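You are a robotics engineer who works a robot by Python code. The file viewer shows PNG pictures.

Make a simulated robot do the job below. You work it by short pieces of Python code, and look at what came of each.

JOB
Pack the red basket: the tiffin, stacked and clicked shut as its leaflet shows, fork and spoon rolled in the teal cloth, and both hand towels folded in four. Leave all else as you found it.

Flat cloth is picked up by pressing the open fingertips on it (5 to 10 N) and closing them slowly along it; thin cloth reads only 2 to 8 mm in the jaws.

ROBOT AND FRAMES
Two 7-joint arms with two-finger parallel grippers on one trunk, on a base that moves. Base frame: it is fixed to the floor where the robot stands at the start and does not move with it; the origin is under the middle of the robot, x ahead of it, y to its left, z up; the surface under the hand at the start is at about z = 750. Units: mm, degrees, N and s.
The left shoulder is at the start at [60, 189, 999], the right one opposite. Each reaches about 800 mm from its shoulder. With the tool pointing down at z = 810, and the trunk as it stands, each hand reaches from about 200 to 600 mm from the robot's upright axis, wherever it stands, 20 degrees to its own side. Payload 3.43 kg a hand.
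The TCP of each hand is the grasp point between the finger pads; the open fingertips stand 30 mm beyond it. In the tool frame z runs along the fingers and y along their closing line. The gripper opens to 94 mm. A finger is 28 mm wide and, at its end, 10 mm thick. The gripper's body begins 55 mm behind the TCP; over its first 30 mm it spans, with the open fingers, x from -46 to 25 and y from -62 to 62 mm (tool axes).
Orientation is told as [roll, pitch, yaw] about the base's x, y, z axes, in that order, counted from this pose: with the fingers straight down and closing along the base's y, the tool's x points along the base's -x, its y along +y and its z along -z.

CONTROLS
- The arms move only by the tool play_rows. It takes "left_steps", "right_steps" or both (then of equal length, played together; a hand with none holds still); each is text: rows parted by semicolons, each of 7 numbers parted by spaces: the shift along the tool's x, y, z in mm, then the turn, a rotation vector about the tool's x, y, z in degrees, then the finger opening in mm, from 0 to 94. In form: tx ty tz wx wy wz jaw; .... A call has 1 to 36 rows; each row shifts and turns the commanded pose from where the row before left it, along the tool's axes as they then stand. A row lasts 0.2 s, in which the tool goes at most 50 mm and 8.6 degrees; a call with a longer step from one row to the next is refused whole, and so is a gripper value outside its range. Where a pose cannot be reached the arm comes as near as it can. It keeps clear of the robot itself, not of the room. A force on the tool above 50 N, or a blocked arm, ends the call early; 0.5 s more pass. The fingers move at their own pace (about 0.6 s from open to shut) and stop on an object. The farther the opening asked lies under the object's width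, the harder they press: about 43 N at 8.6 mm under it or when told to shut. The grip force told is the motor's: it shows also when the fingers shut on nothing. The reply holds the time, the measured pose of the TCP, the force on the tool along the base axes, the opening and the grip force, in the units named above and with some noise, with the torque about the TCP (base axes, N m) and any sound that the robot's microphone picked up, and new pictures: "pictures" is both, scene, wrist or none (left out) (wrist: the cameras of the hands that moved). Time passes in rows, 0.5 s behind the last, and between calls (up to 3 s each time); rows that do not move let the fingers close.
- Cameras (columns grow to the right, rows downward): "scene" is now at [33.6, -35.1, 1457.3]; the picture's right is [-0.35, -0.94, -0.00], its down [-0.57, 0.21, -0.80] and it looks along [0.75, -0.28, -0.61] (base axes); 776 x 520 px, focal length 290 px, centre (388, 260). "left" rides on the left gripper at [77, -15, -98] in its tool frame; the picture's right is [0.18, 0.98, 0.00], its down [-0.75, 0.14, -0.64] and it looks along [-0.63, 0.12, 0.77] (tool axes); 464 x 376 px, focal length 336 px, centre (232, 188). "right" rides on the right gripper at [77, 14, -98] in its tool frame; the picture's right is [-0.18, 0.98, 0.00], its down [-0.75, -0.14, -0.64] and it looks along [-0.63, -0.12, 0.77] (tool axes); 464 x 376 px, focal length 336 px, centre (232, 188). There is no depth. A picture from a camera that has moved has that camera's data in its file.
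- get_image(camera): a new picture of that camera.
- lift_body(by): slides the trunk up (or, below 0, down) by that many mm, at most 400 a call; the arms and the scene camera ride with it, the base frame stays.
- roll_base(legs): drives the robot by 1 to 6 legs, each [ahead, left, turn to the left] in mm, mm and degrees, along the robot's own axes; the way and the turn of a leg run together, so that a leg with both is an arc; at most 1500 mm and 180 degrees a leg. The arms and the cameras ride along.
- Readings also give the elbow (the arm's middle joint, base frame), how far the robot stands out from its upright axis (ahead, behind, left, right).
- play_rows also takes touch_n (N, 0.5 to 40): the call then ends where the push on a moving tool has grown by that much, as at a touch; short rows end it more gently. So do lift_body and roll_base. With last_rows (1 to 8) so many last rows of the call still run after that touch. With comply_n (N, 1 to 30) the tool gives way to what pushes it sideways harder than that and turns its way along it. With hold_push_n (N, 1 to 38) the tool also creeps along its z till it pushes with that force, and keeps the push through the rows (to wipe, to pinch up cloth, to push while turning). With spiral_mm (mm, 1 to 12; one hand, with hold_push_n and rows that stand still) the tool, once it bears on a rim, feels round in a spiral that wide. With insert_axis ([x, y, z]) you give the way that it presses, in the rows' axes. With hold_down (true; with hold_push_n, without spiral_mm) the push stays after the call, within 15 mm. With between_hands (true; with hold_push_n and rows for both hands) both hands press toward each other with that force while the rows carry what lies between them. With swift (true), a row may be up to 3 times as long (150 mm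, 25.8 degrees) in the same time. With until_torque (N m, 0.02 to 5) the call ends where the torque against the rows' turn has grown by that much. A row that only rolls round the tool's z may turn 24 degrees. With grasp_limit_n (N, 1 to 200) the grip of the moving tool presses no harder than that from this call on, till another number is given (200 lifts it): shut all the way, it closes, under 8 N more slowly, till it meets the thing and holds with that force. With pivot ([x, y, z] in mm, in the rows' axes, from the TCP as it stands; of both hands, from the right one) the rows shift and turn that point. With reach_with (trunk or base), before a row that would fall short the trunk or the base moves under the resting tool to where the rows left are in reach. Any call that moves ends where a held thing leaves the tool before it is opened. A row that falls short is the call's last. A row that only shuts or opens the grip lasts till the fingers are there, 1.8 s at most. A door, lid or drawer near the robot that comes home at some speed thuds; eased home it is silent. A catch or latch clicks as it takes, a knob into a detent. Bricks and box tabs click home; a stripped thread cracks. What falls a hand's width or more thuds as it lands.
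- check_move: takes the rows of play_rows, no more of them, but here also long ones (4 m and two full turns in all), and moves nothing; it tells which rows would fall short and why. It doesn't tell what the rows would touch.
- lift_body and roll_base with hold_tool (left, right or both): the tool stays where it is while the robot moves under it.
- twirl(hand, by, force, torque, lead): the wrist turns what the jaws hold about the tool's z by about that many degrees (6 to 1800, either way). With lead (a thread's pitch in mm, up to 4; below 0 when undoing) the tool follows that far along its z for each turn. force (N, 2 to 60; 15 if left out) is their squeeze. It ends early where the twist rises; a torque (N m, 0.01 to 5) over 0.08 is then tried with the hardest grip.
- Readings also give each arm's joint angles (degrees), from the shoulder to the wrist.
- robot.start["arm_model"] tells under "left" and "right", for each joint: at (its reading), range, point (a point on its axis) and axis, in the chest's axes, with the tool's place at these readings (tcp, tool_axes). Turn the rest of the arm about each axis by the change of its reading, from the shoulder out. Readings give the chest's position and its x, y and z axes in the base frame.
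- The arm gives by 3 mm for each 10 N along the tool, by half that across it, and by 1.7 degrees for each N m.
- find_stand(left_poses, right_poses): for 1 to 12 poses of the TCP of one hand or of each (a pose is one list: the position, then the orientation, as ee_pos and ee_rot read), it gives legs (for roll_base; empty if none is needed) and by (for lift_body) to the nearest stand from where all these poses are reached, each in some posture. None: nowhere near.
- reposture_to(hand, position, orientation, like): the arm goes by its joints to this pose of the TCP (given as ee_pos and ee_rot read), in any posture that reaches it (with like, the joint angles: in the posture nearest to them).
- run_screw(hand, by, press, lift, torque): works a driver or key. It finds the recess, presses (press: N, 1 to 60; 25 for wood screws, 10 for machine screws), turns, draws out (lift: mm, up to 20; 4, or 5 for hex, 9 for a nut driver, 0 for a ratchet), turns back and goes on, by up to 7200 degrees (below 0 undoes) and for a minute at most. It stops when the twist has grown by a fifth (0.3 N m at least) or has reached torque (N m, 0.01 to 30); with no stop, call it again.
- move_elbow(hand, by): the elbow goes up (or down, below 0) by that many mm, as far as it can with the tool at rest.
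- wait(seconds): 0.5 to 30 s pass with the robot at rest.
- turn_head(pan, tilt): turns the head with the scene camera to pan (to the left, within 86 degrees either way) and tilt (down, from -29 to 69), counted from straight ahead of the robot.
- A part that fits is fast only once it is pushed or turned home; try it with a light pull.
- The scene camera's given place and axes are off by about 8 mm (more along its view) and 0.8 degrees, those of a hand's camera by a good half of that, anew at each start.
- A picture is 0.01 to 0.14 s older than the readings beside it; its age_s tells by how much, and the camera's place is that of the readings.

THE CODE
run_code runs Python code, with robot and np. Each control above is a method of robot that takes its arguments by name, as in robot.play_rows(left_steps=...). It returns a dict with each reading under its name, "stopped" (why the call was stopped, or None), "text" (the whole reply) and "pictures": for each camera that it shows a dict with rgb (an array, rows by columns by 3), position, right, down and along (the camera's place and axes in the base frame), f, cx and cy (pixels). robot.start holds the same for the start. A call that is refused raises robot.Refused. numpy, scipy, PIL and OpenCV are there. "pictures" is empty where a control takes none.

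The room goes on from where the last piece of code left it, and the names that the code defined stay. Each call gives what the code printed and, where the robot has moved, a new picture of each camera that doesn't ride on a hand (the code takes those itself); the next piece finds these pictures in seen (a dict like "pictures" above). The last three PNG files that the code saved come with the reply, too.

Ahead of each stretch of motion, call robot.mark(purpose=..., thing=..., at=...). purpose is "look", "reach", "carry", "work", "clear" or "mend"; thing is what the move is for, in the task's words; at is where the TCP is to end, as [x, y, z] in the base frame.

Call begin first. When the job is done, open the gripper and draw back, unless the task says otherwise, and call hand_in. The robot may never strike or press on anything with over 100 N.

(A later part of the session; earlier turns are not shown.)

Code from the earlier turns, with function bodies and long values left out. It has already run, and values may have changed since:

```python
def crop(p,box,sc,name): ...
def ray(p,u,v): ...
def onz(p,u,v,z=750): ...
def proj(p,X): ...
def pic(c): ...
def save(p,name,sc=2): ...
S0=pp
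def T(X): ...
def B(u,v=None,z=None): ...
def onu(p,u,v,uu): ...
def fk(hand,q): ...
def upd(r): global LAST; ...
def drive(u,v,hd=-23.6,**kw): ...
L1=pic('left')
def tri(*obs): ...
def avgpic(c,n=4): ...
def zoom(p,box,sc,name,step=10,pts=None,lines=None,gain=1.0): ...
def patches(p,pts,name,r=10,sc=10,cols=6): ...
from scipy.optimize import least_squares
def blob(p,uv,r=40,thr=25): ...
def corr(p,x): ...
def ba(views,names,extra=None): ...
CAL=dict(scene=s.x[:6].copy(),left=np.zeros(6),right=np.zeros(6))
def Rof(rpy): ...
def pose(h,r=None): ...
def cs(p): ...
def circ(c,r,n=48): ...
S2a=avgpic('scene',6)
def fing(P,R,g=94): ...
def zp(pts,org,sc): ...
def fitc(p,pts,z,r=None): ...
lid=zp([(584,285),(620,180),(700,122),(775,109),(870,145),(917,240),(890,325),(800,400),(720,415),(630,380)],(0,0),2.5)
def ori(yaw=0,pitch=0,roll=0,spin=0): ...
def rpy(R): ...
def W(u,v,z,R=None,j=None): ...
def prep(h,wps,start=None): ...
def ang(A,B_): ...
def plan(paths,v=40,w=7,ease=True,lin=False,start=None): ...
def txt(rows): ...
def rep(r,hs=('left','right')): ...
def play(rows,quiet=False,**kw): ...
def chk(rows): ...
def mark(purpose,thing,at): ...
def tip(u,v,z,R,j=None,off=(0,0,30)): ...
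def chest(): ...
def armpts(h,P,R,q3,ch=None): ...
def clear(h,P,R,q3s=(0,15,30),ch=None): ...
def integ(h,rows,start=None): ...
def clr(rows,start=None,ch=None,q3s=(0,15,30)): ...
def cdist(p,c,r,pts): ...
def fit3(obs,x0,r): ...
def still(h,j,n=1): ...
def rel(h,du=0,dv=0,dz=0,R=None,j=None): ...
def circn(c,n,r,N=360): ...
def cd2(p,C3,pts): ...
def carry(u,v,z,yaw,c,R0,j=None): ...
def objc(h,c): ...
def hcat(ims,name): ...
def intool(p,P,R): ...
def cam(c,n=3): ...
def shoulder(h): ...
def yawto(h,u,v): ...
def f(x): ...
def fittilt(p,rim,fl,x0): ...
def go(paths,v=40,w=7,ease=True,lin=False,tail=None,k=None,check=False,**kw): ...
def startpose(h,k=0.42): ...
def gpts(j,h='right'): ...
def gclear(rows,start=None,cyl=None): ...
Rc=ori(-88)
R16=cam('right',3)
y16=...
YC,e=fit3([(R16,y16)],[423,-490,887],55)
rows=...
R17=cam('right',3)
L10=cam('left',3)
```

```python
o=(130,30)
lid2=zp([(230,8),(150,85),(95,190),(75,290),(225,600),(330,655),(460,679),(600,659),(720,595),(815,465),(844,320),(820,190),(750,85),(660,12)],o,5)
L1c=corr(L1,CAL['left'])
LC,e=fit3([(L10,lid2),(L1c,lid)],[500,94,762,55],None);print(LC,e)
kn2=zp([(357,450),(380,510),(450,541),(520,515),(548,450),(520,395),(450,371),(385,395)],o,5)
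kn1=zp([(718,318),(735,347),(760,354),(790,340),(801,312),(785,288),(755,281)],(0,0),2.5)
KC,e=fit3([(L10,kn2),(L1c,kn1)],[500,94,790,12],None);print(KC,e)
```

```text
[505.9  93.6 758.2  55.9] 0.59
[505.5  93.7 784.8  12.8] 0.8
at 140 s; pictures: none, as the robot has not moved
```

```python
rows=plan({'right':[rel('right',0,0,35),W(495,-372,905,Rc),W(470,-415,945,Rc),W(YC[0]+2,YC[1]+4,938,Rc),W(YC[0],YC[1],915,Rc),W(YC[0],YC[1],893,Rc)],
 'left':[W(475,95,884,ori()),W(490,94,865,ori()),W(500,94,845,ori()),W(505,93.7,822,ori()),W(505.5,93.7,808,ori(),44),W(505.5,93.7,796,ori(),44)]},v=[15,40,35,30,14,11])
gclear({'right':rows['right']});clr(rows)
mark('carry','biscuit',(YC[0],YC[1],892))
r=play(rows)
L11=cam('left',2);R18=cam('right',2);hcat([zoom(L11,(0,0,464,376),1.5,None,step=50,gain=1.3),zoom(R18,(0,0,464,376),1.5,None,step=50,gain=1.2)],'a.png')
```

```text
right gap to stack per row [24, 24, 24, 23, 51, 49, 31, 25, 23, 18, 4, 0, 0, 0] lowest 863
right clear min 70 at row 3 of 14, end 144; wrist dist max 402
left clear min 72 at row 6 of 14, end 89; wrist dist max 421
right uvz [ 423.5 -490.2  892.4] rot [  0.    0.1 -88. ] F [-0.3  0.1 -0.1] Tq [-0.01, -0.03, 0.01] gap 68.0 grip 7.6 q [10.1, 11.8, 9.0, 121.3, 0.2, 37.7, 77.8] elb [ 231.2 -456.7 1291.1]
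left uvz [505.4  93.9 796.5] rot [0.  0.  0.1] F [ 0.4 -0.8  1.5] Tq [-0.01, 0.04, 0.01] gap 44.2 grip 0.4 q [21.0, 30.3, 25.1, 87.7, 0.0, 36.8, -21.0] elb [ 326.4   24.9 1197.8]
  >> left joints allow a turn about the tool's z of: [150.0, -190.0]
  >> right joints allow a turn about the tool's z of: [90.0, -250.0]
  >> stops so far: 1, the hardest at 79 N
at 143 s; pictures: scene, a.png
```

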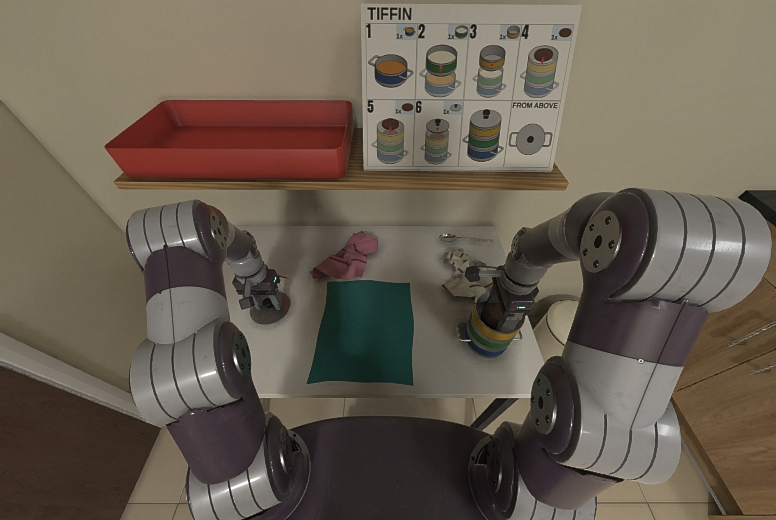

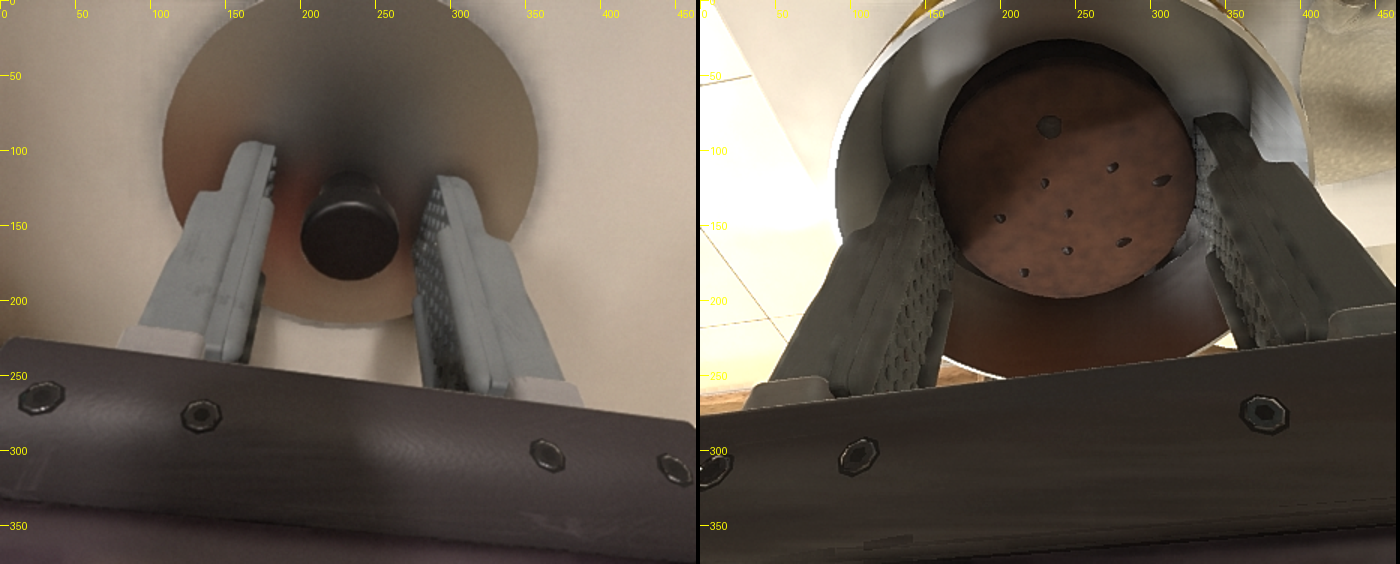

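```python
mark('reach','tiffin lid',(505.5,93.7,796))
r=play({'right':[[0]*6+[75]]*2,'left':[[0]*6+[0]]*2})
L12=cam('left',3)
zoom(cs(S2a),(95,85,375,195),4.5,'a.png',step=20,gain=1.4);zoom(cs(S0),(240,150,480,250),5.2,'b.png',step=20,gain=1.4);zoom(L12,(90,0,380,230),4,'c.png',step=20,gain=1.5)
```

```text
right uvz [ 423.2 -489.9  892.6] rot [  0.    0.1 -88. ] F [-0.2 -0.1  0.2] Tq [0.0, -0.01, 0.01] gap 74.9 grip 0.1 q [10.1, 11.8, 9.0, 121.3, 0.1, 37.7, 77.9] elb [ 231.2 -456.7 1291.1]
left uvz [505.6  94.  796.9] rot [0.  0.1 0.1] F [-0.8 -1.2  3.1] Tq [0.1, -0.01, 0.02] gap 24.1 grip 42.5 q [21.0, 30.4, 25.0, 87.5, 0.0, 37.1, -21.0] elb [ 327.4   25.3 1198. ]
  >> left_mean force: [-0.56, -0.62, 2.89]
  >> right_mean force: [-0.19, 0.06, 0.09]
  >> left joints allow a turn about the tool's z of: [150.0, -190.0]
  >> right joints allow a turn about the tool's z of: [90.0, -250.0]
  >> stops so far: 1, the hardest at 79 N
at 144 s; pictures: scene, a.png, b.png, c.png
```

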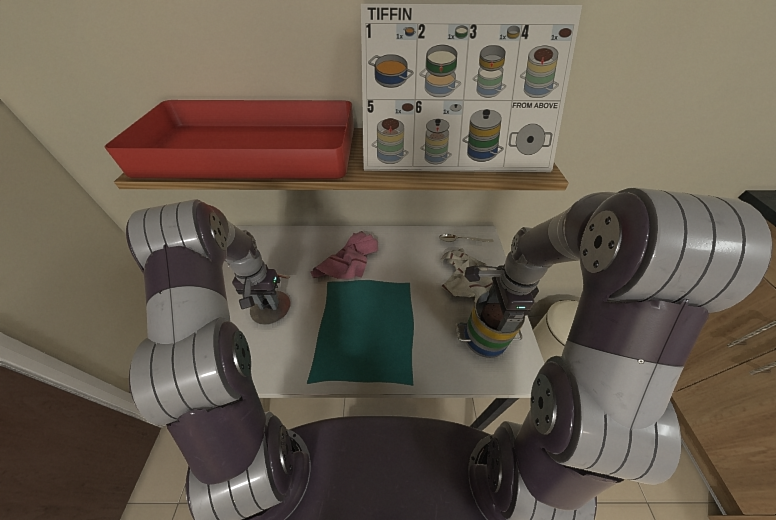

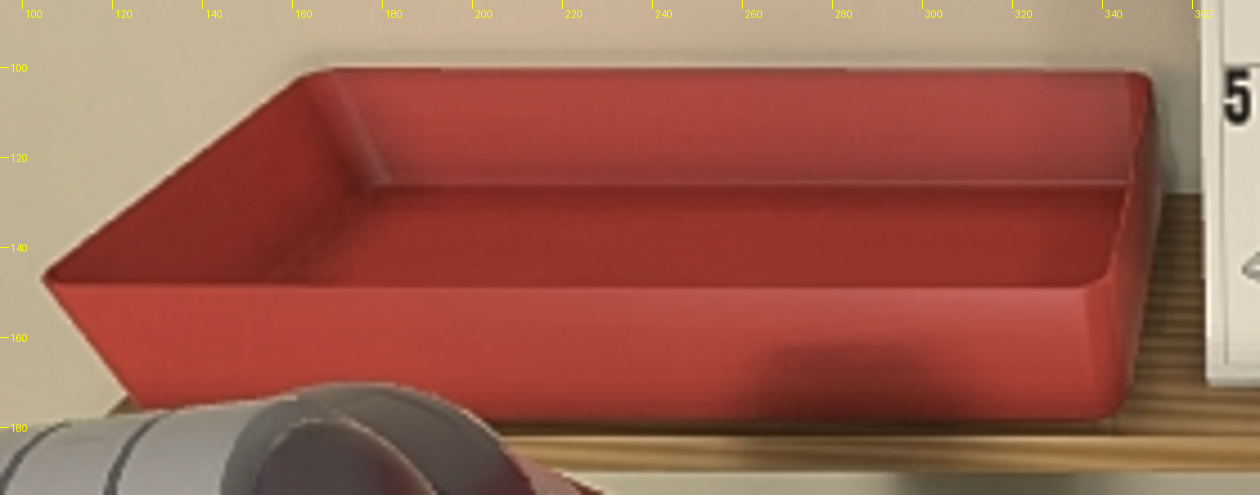

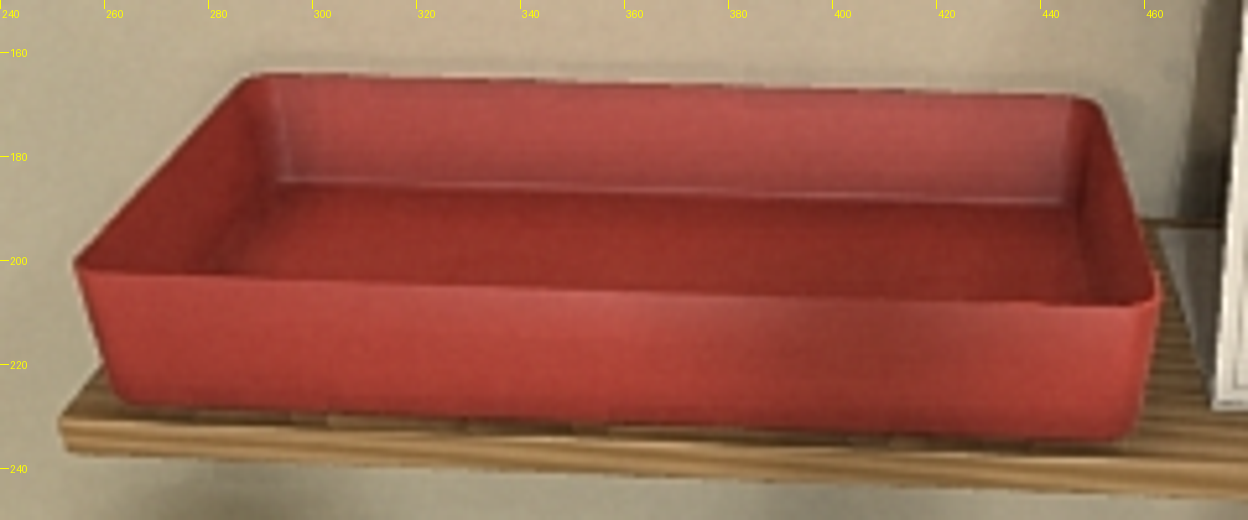

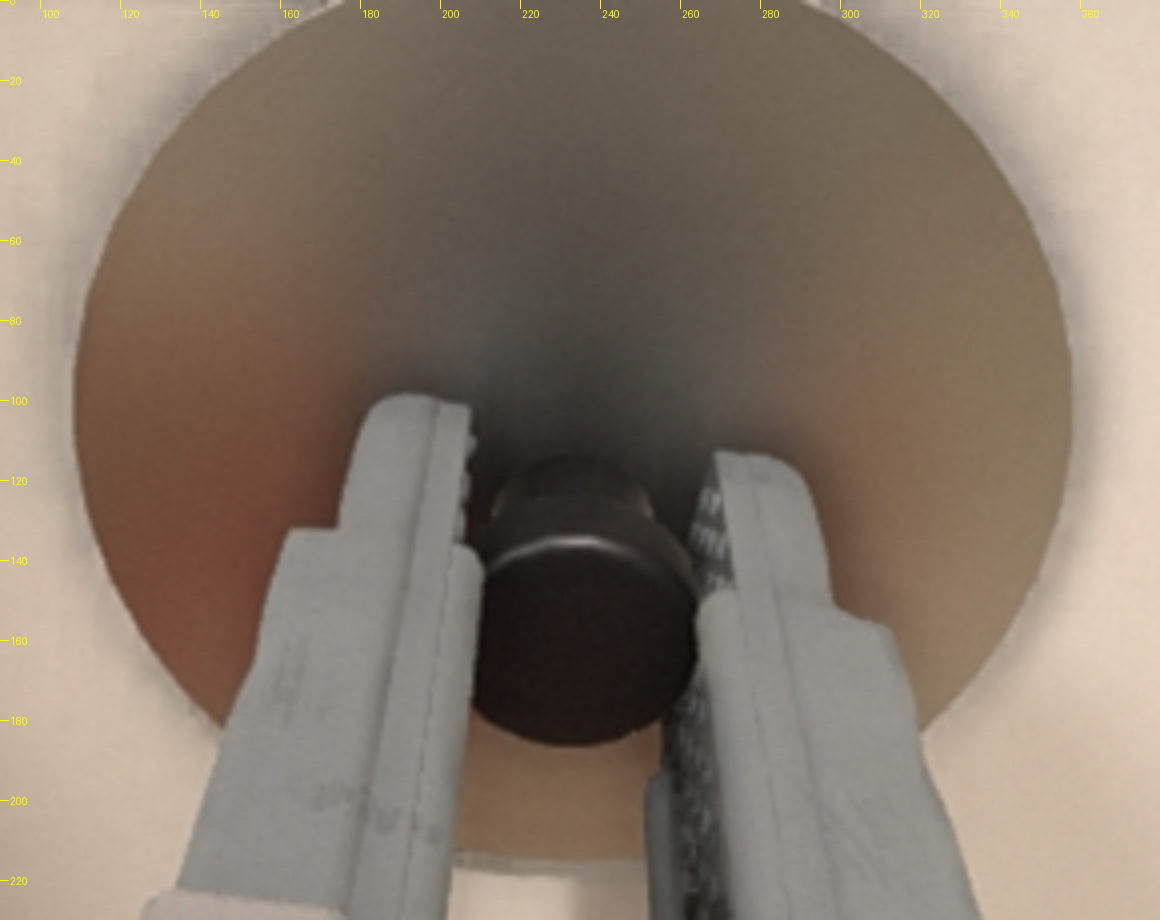

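```python
lid3=zp([(325,5),(220,80),(125,200),(73,400),(110,565),(222,725),(470,856),(630,858),(925,728),(1020,610),(1073,400),(1045,250),(960,115),(820,5)],(90,0),4)
print(fit3([(L12,lid3)],[505,94,762],55),fit3([(L12,lid3),(L10,lid2),(L1c,lid)],[505,94,762,55],None))
LC,_=fit3([(L12,lid3)],[505,94,762],55)
c2=cs(S2a);c0=cs(S0)
for n,a,b_ in [('FLtop',(43,280),(72,267)),('BLtop',(310,68),(252,72)),('BRtop',(1155,72),(1100,97)),('FRtop',(1106,289),(1160,306)),('FRbot',(1120,420),(1137,440)),('floorBL',(375,184),(283,182)),('shelfFL',None,(60,417))]:
    pb=zp([b_],(240,150),5.2)[0]
    if a is None: print(n,T(onz(c0,*pb,1102)));continue
    X_,e=tri((c2,*zp([a],(95,85),4.5)[0]),(c0,*pb));print(n,T(X_),e)
print(T(onz(c2,*zp([(800,436)],(95,85),4.5)[0],1102)),T(onu(c2,*zp([(900,472)],(95,85),4.5)[0],614)))
```

```text
(array([504.6,  93.8, 761.5]), 0.7) (array([505.6,  93.8, 759.3,  55.8]), 0.76)
FLtop [ 607.7  337.8 1169.4] [0.2, 0.2]
BLtop [ 837.8  338.1 1175.2] [0.1, 0.1]
BRtop [ 856.5 -134.  1172.2] [0.1, 0.1]
FRtop [ 614.4 -138.  1170.3] [0.7, 0.7]
FRbot [ 609.5 -137.7 1106.2] [0.3, 0.3]
floorBL [ 826.8  328.1 1115.6] [0.2, 0.2]
shelfFL [ 589.3  354.1 1102. ]
[ 597.3   14.3 1102. ] [ 614.   -22.3 1070.7]
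at 144 s; pictures: none, as the robot has not moved
```

```python
BOXES=[((597,-625,1080),(880,356,1103)),((607,-140,1100),(860,340,1173)),((640,-596,1100),(880,-174,1200)),((700,-596,1200),(880,-174,1370)),((864,-2000,0),(2000,2000,2500))]
P,RL=pose('left');cL=RL.T@(B(*LC)-P);print(cL)
rows=plan({'right':[W(YC[0],YC[1],940,Rc),W(395,-540,958,Rc),W(340,-660,960,ori(-75),60),W(320,-720,960,ori(-70),50)],
 'left':[rel('left',0,0,35),W(480,40,890,ori()),W(440,-180,955,ori()),W(420,-385,962,ori())]},v=[20,35,45,40])
gclear(rows);clr(rows);chk(rows)
mark('carry','tiffin lid',(423,-495,931))
r=play(rows)
L13=cam('left',3);zoom(L13,(0,0,464,376),2.5,'a.png',step=20,lines=[proj(L13,circ((423,-496,893),55)),proj(L13,circ(objc('left',cL),55))],gain=1.3)
zoom(cam('scene',4),(440,270,550,370),8,'b.png',gain=1.6)
```

```text
[ 0.9 -0.2 35.4]
right gap to stack per row [0, 0, 14, 26, 35, 39, 40, 46, 62, 81, 99, 115, 129, 142, 153, 162, 168] lowest 930
left gap to stack per row [470, 470, 470, 458, 432, 405, 373, 337, 299, 262, 229, 199, 172, 140, 106, 74, 60] lowest 932
right clear min 128 at row 2 of 17, end 247; wrist dist max 390
left clear min 55 at row 3 of 17, end 131; wrist dist max 480
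17 rows: left hand would fall short: row 14, 15, 16, 17 (row 14: joint 6 at its end (1 is at the shoulder); short by 19.0 mm and 0.0 degrees; the last pose is in reach with the trunk moved by 50.0 mm; with reach_with the robot looks for a place from which the rows are in reach)
right uvz [ 325.2 -699.9  959.7] rot [  0.1   0.1 -72.4] F [-0.2  0.1  0.1] Tq [-0.04, -0.02, 0.0] gap 54.1 grip 0.1 q [51.2, 7.6, 9.8, 109.8, 0.2, 52.7, 21.1] elb [ 175.7 -514.5 1302. ]
left uvz [ 427.3 -276.8  957. ] rot [ 0.2 -0.3  0.1] F [ 0.1  0.  -0.7] Tq [-0.02, 0.02, 0.01] gap 24.1 grip 42.5 q [-34.9, 15.3, 9.0, 100.0, -0.3, 55.4, 35.1] elb [ 225.9 -137.  1286.9]
  >> left hand out of reach, approached as far as the arm can: row 14 (row 14: joint 6 at its end (1 is at the shoulder); short by 19.0 mm and 0.0 degrees)
  >> left joints allow a turn about the tool's z of: [200.0, -130.0]
  >> right joints allow a turn about the tool's z of: [150.0, -190.0]
  >> stops so far: 1, the hardest at 79 N
at 148 s; pictures: scene, a.png, b.png
```

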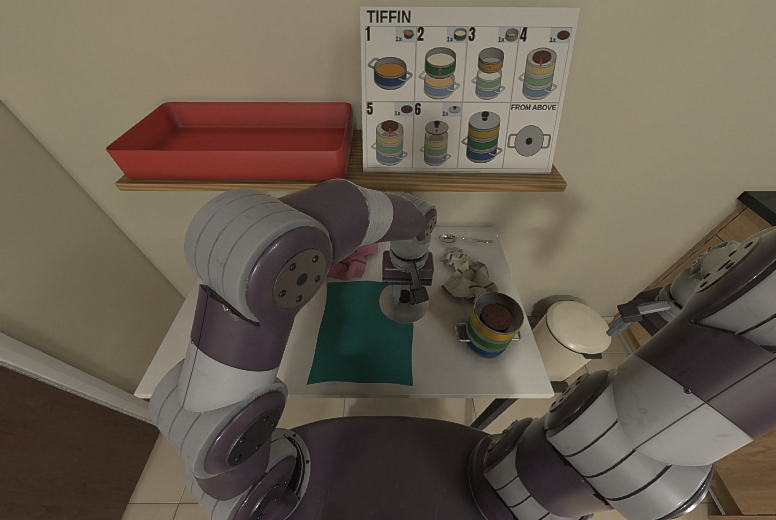

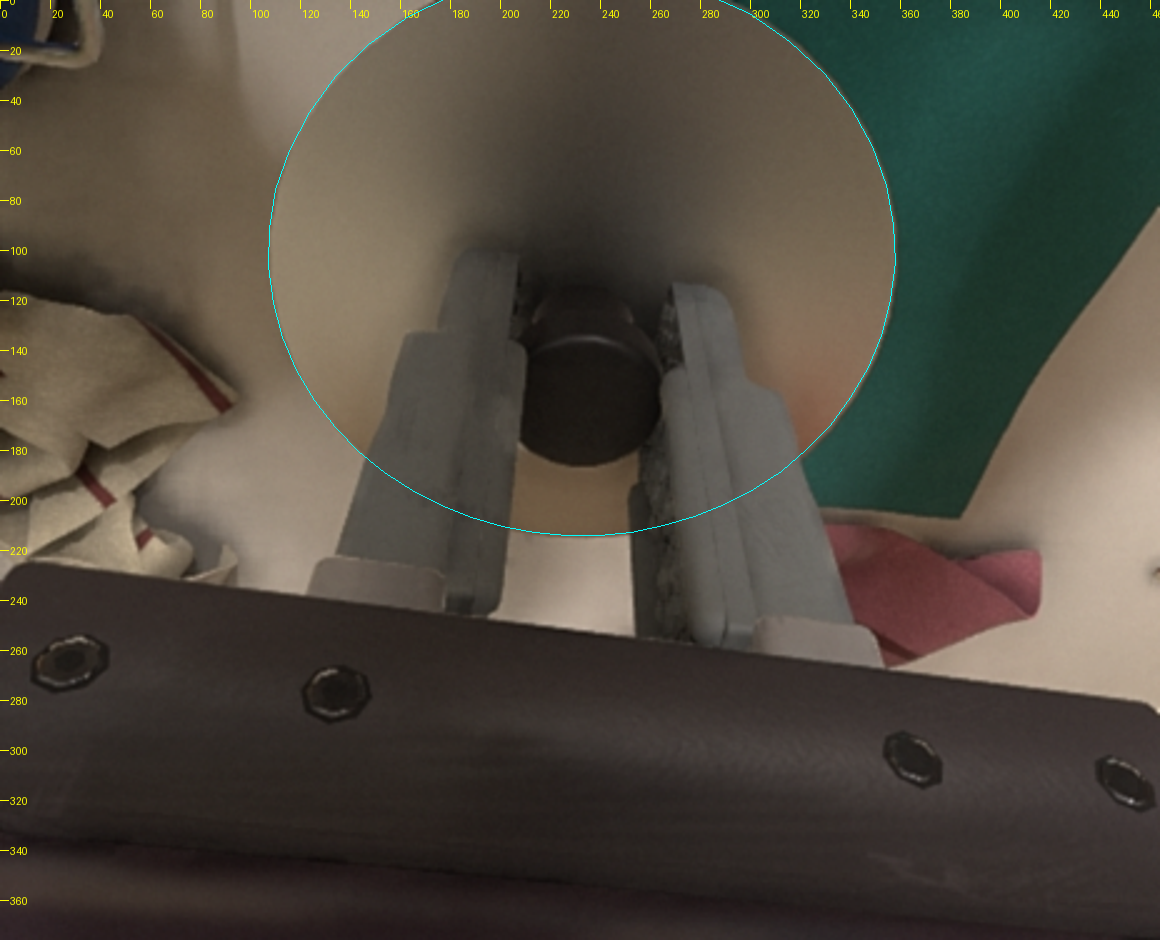

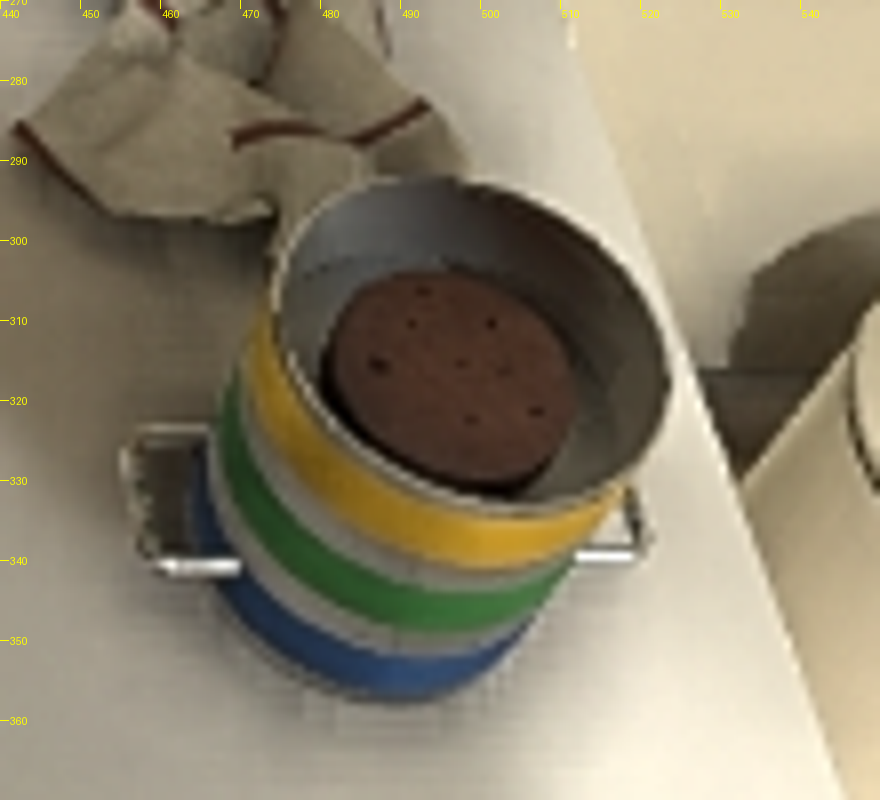

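```python
r=upd(robot.lift_body(by=240,hold_tool='left'));rep(r);print(r['chest position'])
r=go({'left':[W(418,-390,955,ori())]},v=35,check=True)
L13=cam('left',3);zoom(L13,(0,0,464,376),2.5,'a.png',step=20,lines=[proj(L13,circ((423,-496,893),55)),proj(L13,circ(objc('left',cL),55))],gain=1.3)
```

```text
left uvz [ 427.5 -276.1  956.4] rot [-0.1 -0.2 -0.3] F [ 0.1  0.1 -0.7] Tq [-0.04, 0.01, 0.0] gap 24.1 grip 43.2 q [-34.6, 40.4, 21.9, 98.6, 0.0, 18.9, 34.2] elb [ 325.3 -205.1 1405.8]
right uvz [ 326.2 -699.3 1199.4] rot [  0.1   0.1 -72.4] F [-0.3  0.1 -0.1] Tq [-0.02, -0.02, 0.0] gap 54.1 grip 0.0 q [51.0, 8.4, 8.1, 110.8, 0.2, 52.7, 21.3] elb [ 175.8 -514.7 1542.1]
  >> stops so far: 1, the hardest at 79 N
[-50.7, -248.9, 1242.0]
left clear min 125 at row 0 of 5, end 133; wrist dist max 458
left uvz [ 417.7 -390.2  954.7] rot [-0.1  0.   0.2] F [ 0.   0.2 -0.7] Tq [-0.04, 0.02, 0.01] gap 24.1 grip 43.1 q [-47.3, 50.4, 15.7, 83.2, 0.1, 30.5, 47.4] elb [ 302.2 -264.9 1375.9]
  >> left joints allow a turn about the tool's z of: [220.0, -120.0]
  >> stops so far: 1, the hardest at 79 N
at 154 s; pictures: scene, a.png
```

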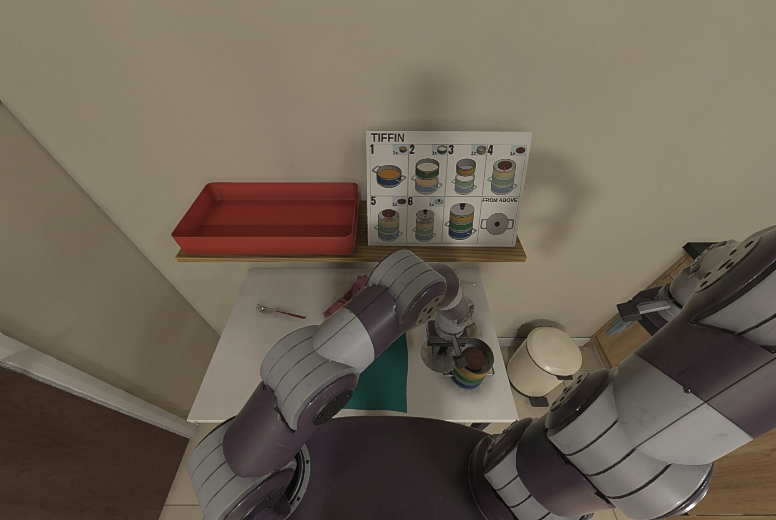

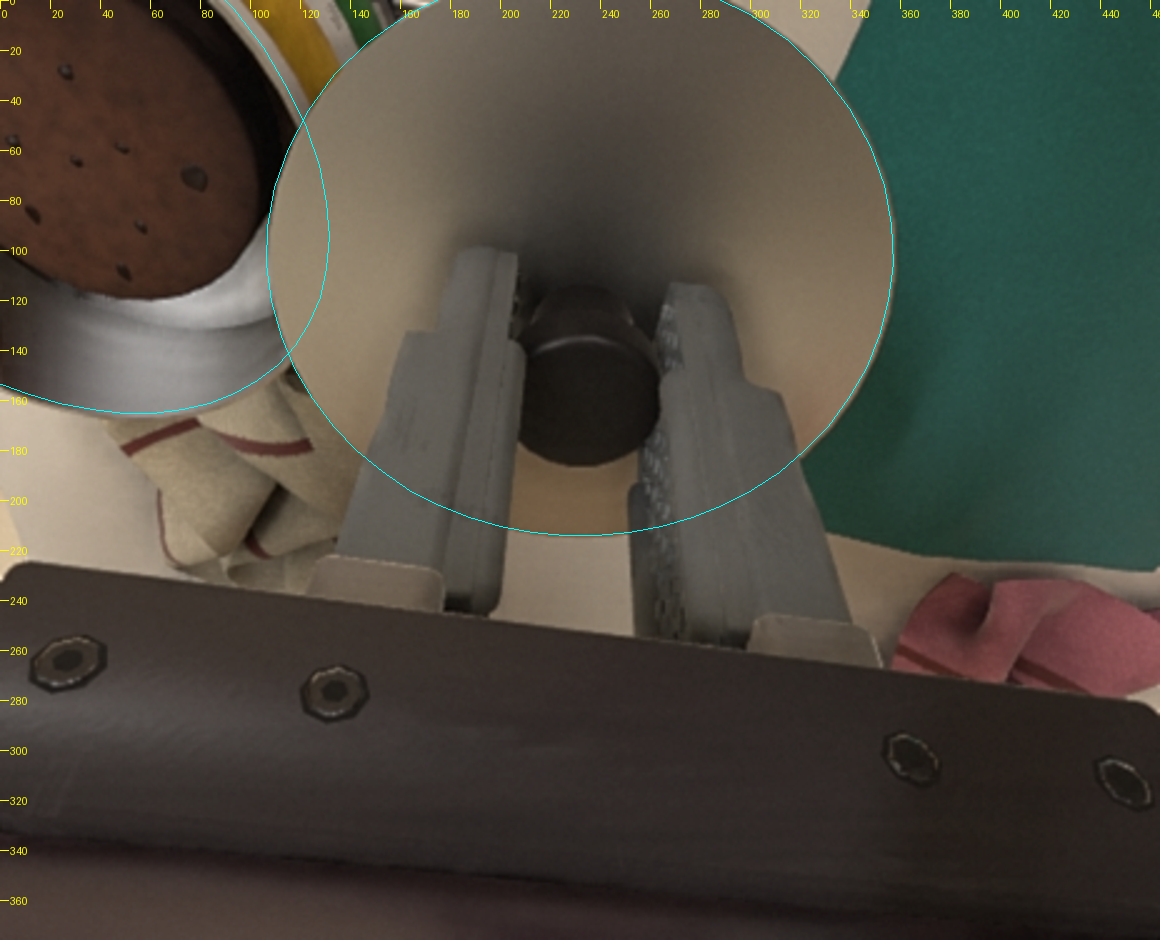

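```python
zoom(L13,(0,0,150,180),6,'a.png',step=20,gain=1.7)
```

```text
at 154 s; pictures: a.png
```

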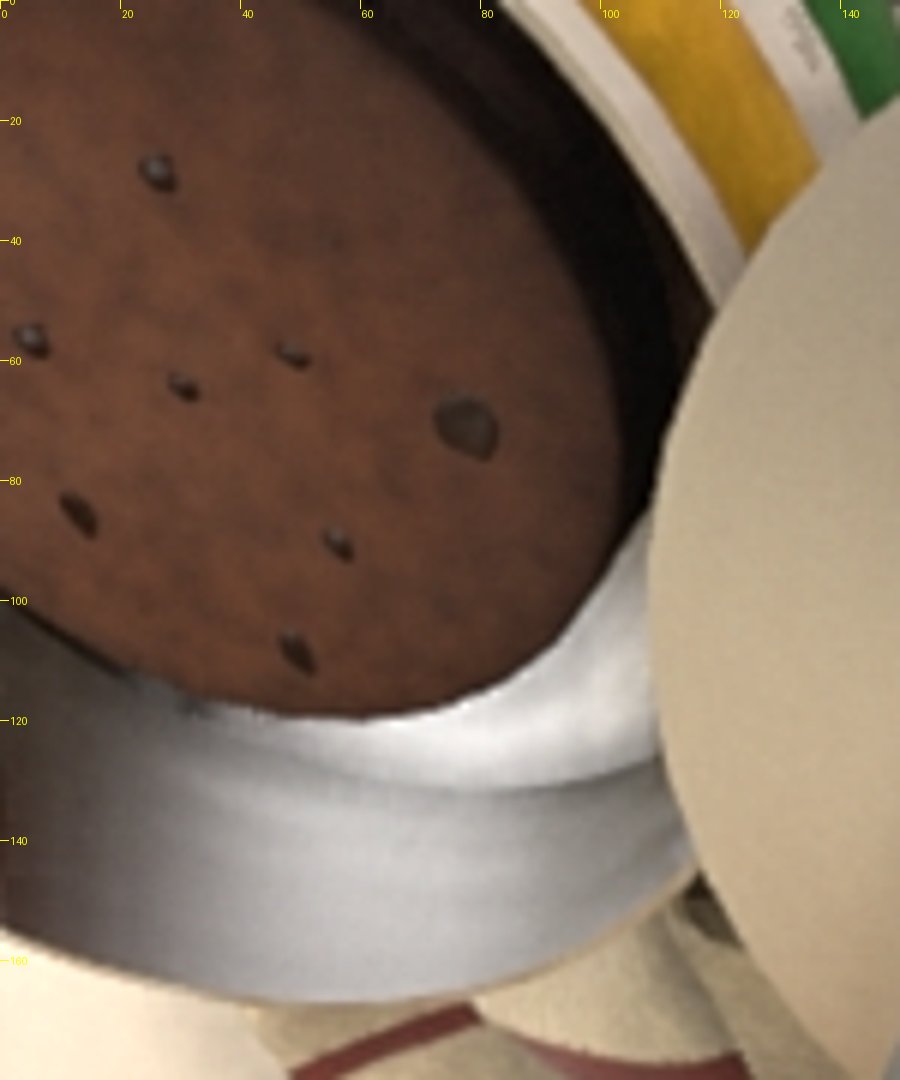

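```python
a1=zp([(502,2),(570,80),(640,178),(712,305)],(0,0),6);a2=zp([(5,935),(120,978),(240,1003),(360,1008),(480,993),(600,943),(695,880)],(0,0),6)
a3=zp([(370,783),(480,793),(570,785),(655,762)],(0,0),6);a4=zp([(580,2),(660,105),(745,252)],(0,0),6);a5=zp([(715,2),(770,80),(817,160)],(0,0),6)
f=lambda x:np.r_[cdist(L13,x,53.5,a1),cdist(L13,x,55,a2),cdist(L13,x-[0,0,39.7],53.5,a3),cdist(L13,x-[0,0,6.7],55,a4),cdist(L13,x-[0,0,34],55,a5)]
s_=least_squares(f,[423,-496,893],diff_step=1e-4);print(s_.x,s_.fun);YL=s_.x
rows=plan({'left':[W(422,-470,952,ori(-20)),W(YL[0],YL[1],945,ori(-30))]},v=[30,15]);chk(rows)
```

```text
[ 425.7 -495.5  892.1] [-0.8 -0.4  0.  -0.  -0.  -0.4 -0.2  0.2  0.4  1.  -0.4 -0.5 -0.3 -0.3 -0.6 -1.1 -0.8 -0.5  1.9  1.3  0.4]
6 rows: every row is in reach
at 154 s; pictures: scene
```

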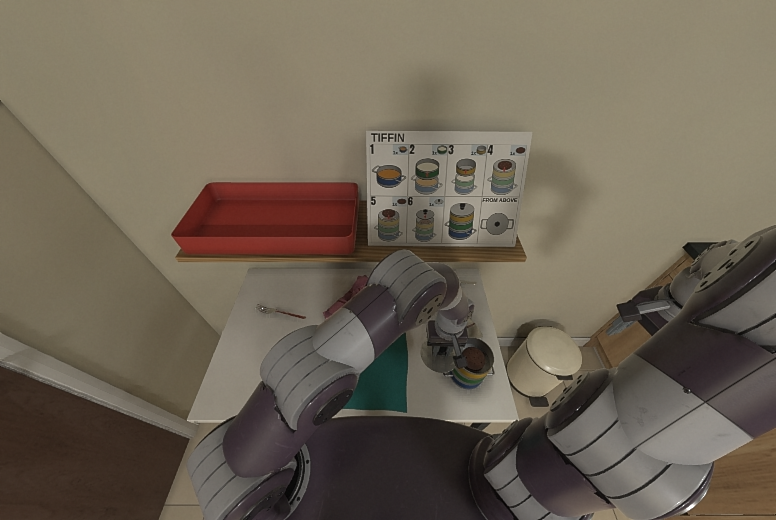

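```python
cL=np.array([0.5,-0.2,35.4])
r=go({'left':[carry(424,-470,918,0,cL,ori()),carry(YL[0],YL[1],910,0,cL,ori())]},v=[30,14]);print(objc('left',cL))
r=go({'left':[carry(YL[0],YL[1],888,0,cL,ori())]},v=2.5,ease=False,touch_n=4);print(objc('left',cL))
L14=cam('left',3);zoom(L14,(0,0,464,376),2,'a.png',step=20,gain=1.4)
```

```text
left uvz [ 426.8 -494.8  944.7] rot [-0.1  0.1  0.1] F [ 0.3  0.3 -0.5] Tq [-0.06, 0.04, 0.01] gap 24.1 grip 42.9 q [-54.1, 69.8, 5.1, 56.9, 0.2, 48.1, 54.1] elb [ 294.  -310.2 1305. ]
  >> left joints allow a turn about the tool's z of: [220.0, -110.0]
  >> stops so far: 1, the hardest at 79 N
[ 426.2 -495.1  909.3]
left uvz [ 426.8 -495.1  934.7] rot [-0.1  0.2  0.1] F [-0.8 -0.1 -0.2] Tq [-0.01, 0.04, 0.01] gap 24.1 grip 42.7 q [-54.1, 71.3, 5.1, 55.8, 0.3, 47.7, 54.0] elb [ 295.3 -310.9 1297.1]
  >> left joints allow a turn about the tool's z of: [220.0, -110.0]
  >> stops so far: 1, the hardest at 79 N
  >> stopped in row 6 (left hand): the force on the tool changed by as much as was asked; the commanded pose now lies on the row's line, as far along as the tool got
STOPPED stopped in row 6 (left hand): the force on the tool changed by as much as was asked; the commanded pose now lies on the row's line, as far along as the tool got
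[ 426.2 -495.4  899.3]
at 157 s; pictures: scene, a.png
```

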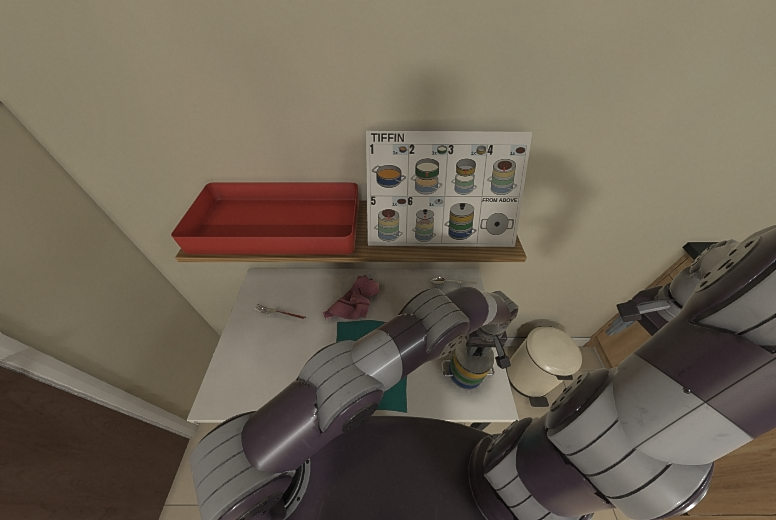

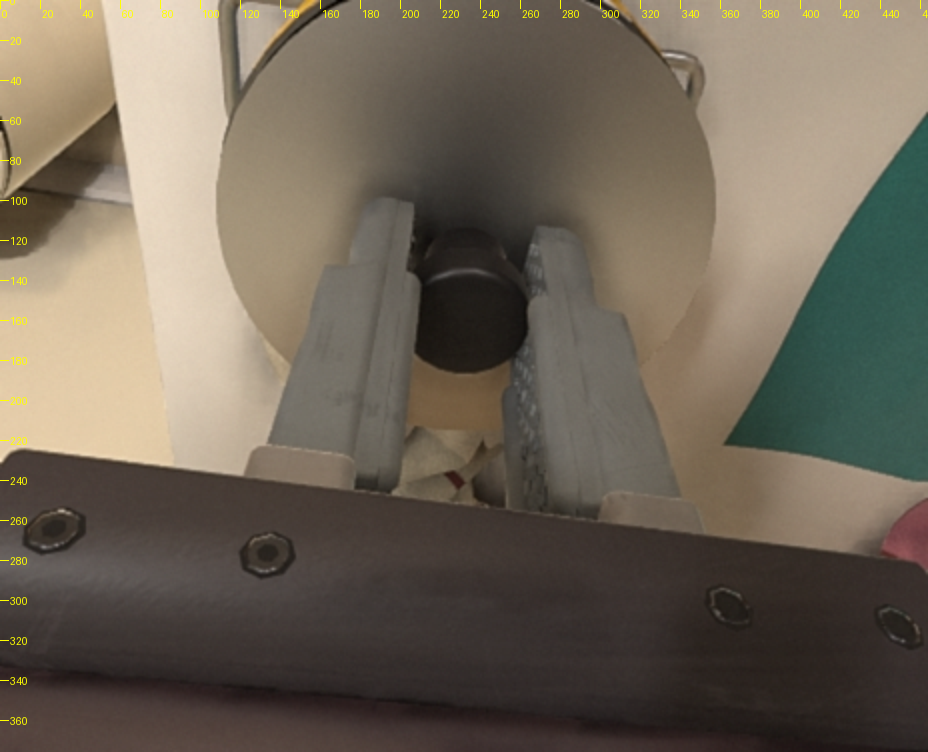

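```python
zoom(L14,(100,0,370,90),5,'a.png',step=20,gain=1.6,lines=[proj(L14,circ((426.2,-495.4,892.1),55))])
```

```text
at 157 s; pictures: a.png
```

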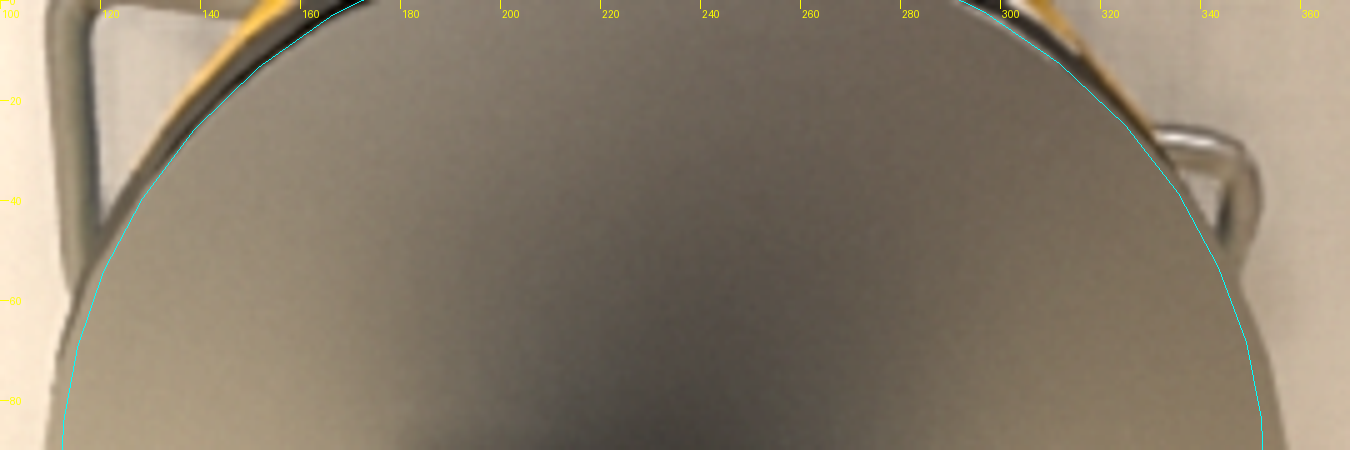

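```python
mark('work','tiffin lid',(424.3,-495.1,929))
r=go({'left':[rel('left',-2.5,0,0.3)]},v=2,ease=False,quiet=True)
r=play(still('left',0,12),hold_push_n=34,spiral_mm=4);print(objc('left',cL))
L15=cam('left',3);zoom(L15,(0,0,464,376),2,'a.png',step=20,gain=1.4)
```

```text
left uvz [ 423.  -494.4  931.5] rot [-0.2 -0.3  0.2] F [ 2.9 -2.7  7.6] Tq [-0.11, 0.13, 0.08] gap 24.1 grip 43.3 q [-54.5, 70.3, 6.6, 56.6, -0.1, 46.1, 54.6] elb [ 293.3 -311.9 1297.9]
  >> left_mean force: [0.65, 0.3, 7.18]
  >> right_mean force: [-0.14, 0.06, 0.28]
  >> left joints allow a turn about the tool's z of: [220.0, -110.0]
  >> the left tool went since the first touch: [-0.8, 1.5, -0.3]
  >> stops so far: 1, the hardest at 79 N
[ 422.7 -494.7  896.1]
at 175 s; pictures: scene, a.png
```

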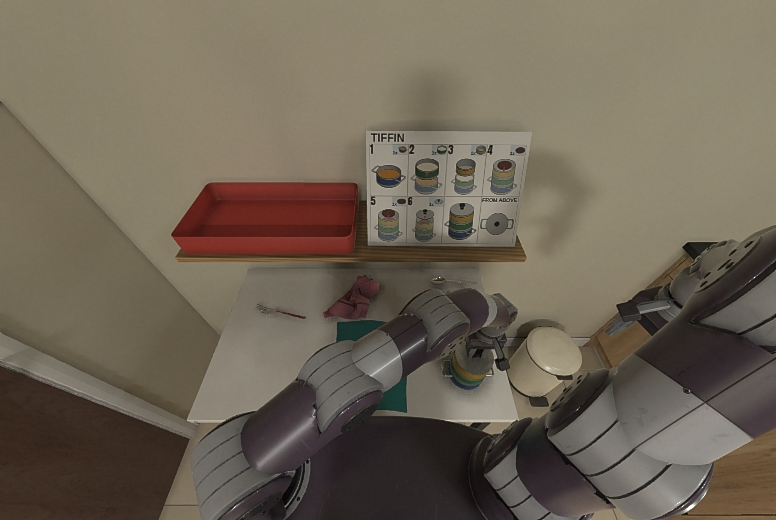

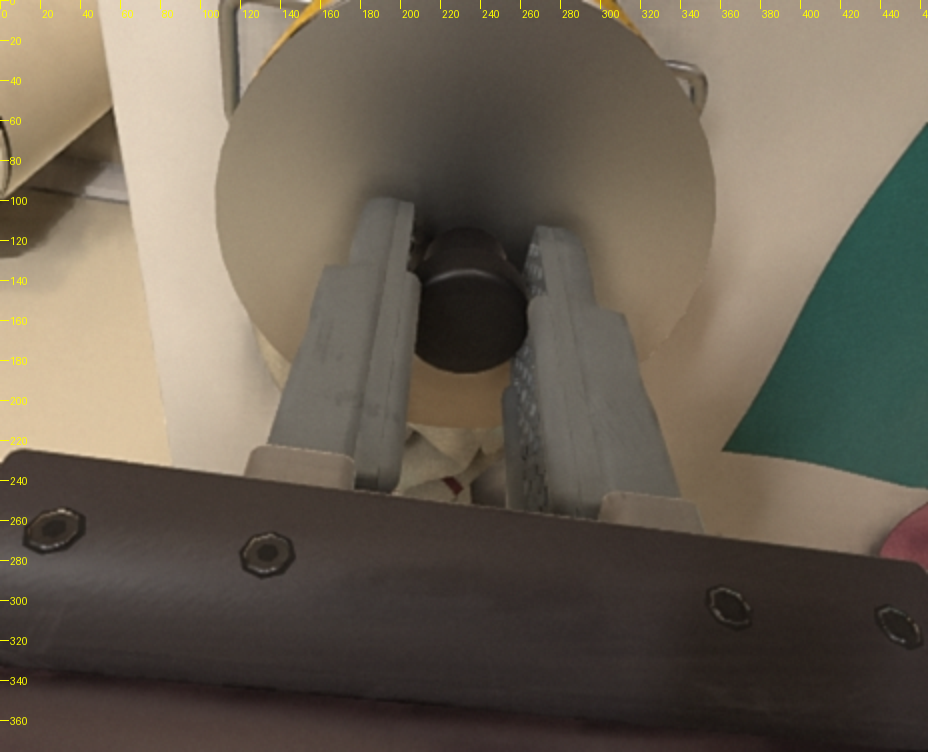

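```python
r=play(still('left',0,10),hold_push_n=34);print(objc('left',cL))
```

```text
left uvz [ 423.1 -494.5  930.1] rot [-0.4 -0.4  0.4] F [ 0.3  3.2 33.3] Tq [-0.03, 0.26, -0.06] gap 24.1 grip 42.3 q [-54.5, 71.5, 6.1, 55.2, -0.1, 46.8, 54.9] elb [ 293.7 -312.4 1292.9]
  >> left_mean force: [1.2, 1.46, 29.38]
  >> right_mean force: [-0.15, 0.09, 0.12]
  >> left joints allow a turn about the tool's z of: [220.0, -110.0]
  >> heard: snap, pop
  >> stops so far: 1, the hardest at 79 N
[ 422.8 -494.9  894.7]
at 177 s; pictures: scene
```

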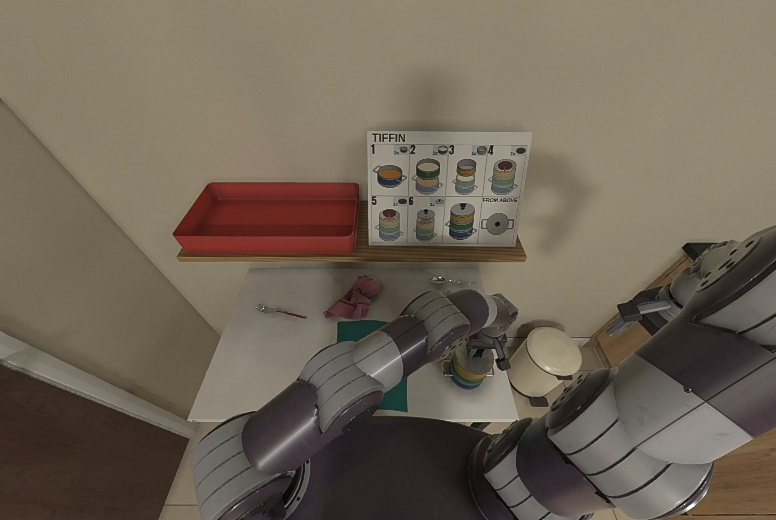

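```python
r=go({'left':[rel('left',0,0,12),rel('left',0,0,22)]},v=[5,2.5],ease=False,tail=[None]*3);print(objc('left',cL))
L16=cam('left',3);zoom(L16,(0,0,464,376),2,'a.png',step=20,gain=1.4)
zoom(cam('scene',4),(425,320,515,400),10,'b.png',gain=1.6)
```

```text
left uvz [ 421.7 -492.   935.4] rot [ 0.3 -0.2  0.6] F [ 0.1 -0.1 -4.6] Tq [-0.02, 0.01, 0.0] gap 24.1 grip 43.0 q [-54.6, 69.3, 6.9, 57.2, -0.5, 46.6, 55.5] elb [ 291.9 -310.9 1303.1]
  >> left_mean force: [0.08, 0.02, -4.48]
  >> right_mean force: [-0.17, -0.04, 0.23]
  >> left joints allow a turn about the tool's z of: [220.0, -110.0]
  >> stops so far: 1, the hardest at 79 N
[ 421.3 -492.1  900. ]
at 179 s; pictures: scene, a.png, b.png
```

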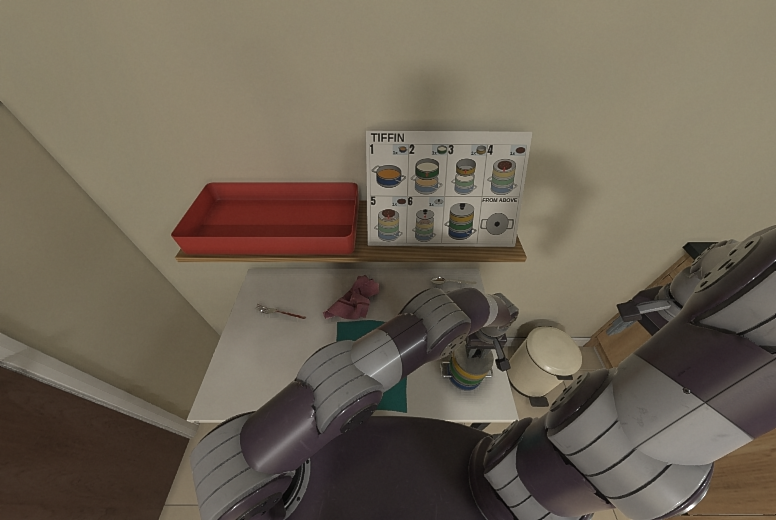

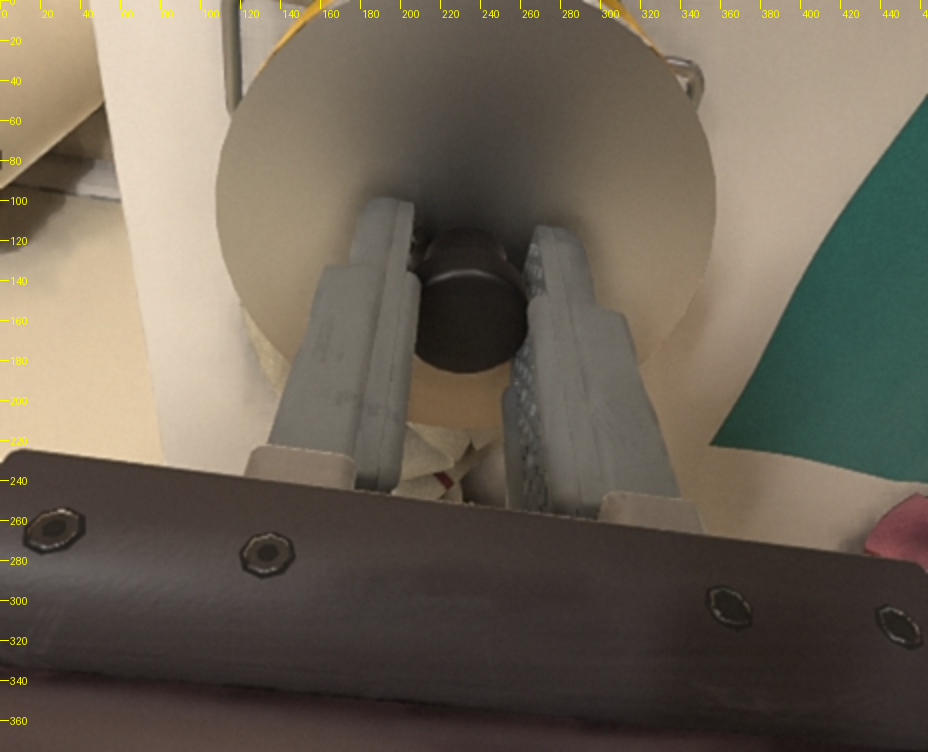

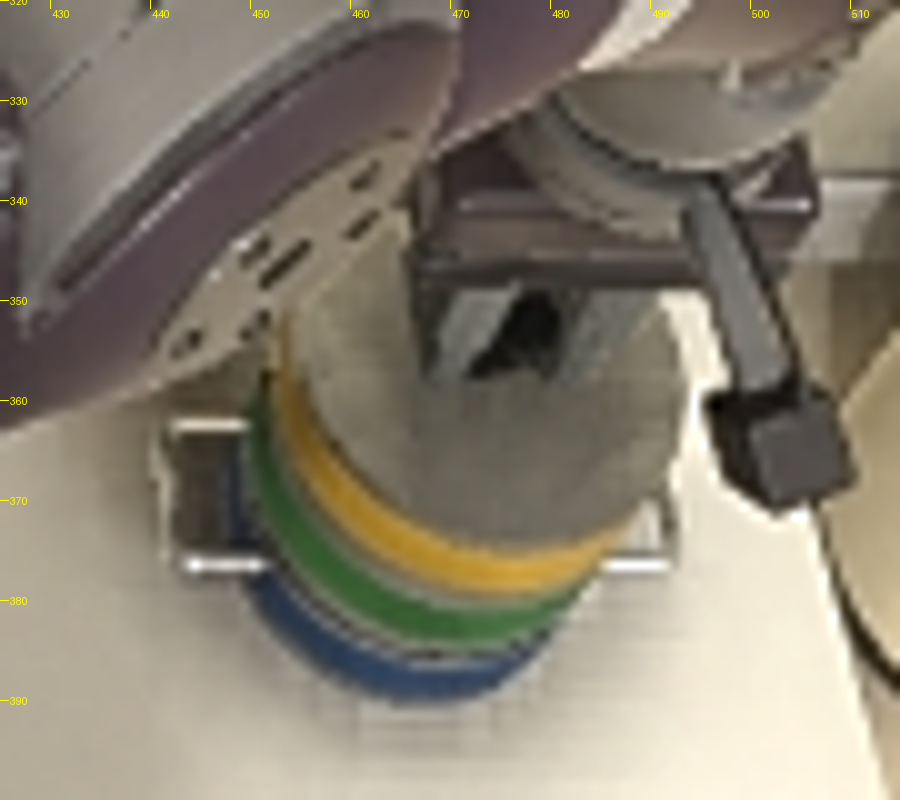

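```python
mark('mend','tiffin',(421.7,-492,930))
r=go({'left':[rel('left',0,0,8)]},v=4,ease=False,quiet=True)
r=go({'left':[rel('left',0,0,-18)]},v=2.5,ease=False,touch_n=6);print(objc('left',cL))
```

```text
left uvz [ 422.4 -492.4  931.7] rot [ 0.2 -0.2  0.6] F [ 0.2 -0.1 -2. ] Tq [-0.07, 0.03, 0.01] gap 24.1 grip 43.6 q [-54.6, 70.0, 6.9, 56.6, -0.4, 46.5, 55.4] elb [ 292.3 -312.1 1298.9]
  >> left joints allow a turn about the tool's z of: [220.0, -110.0]
  >> stops so far: 1, the hardest at 79 N
  >> stopped in row 8 (left hand): the force on the tool changed by as much as was asked; the commanded pose now lies on the row's line, as far along as the tool got
STOPPED stopped in row 8 (left hand): the force on the tool changed by as much as was asked; the commanded pose now lies on the row's line, as far along as the tool got
[ 422.  -492.5  896.3]
at 182 s; pictures: scene
```

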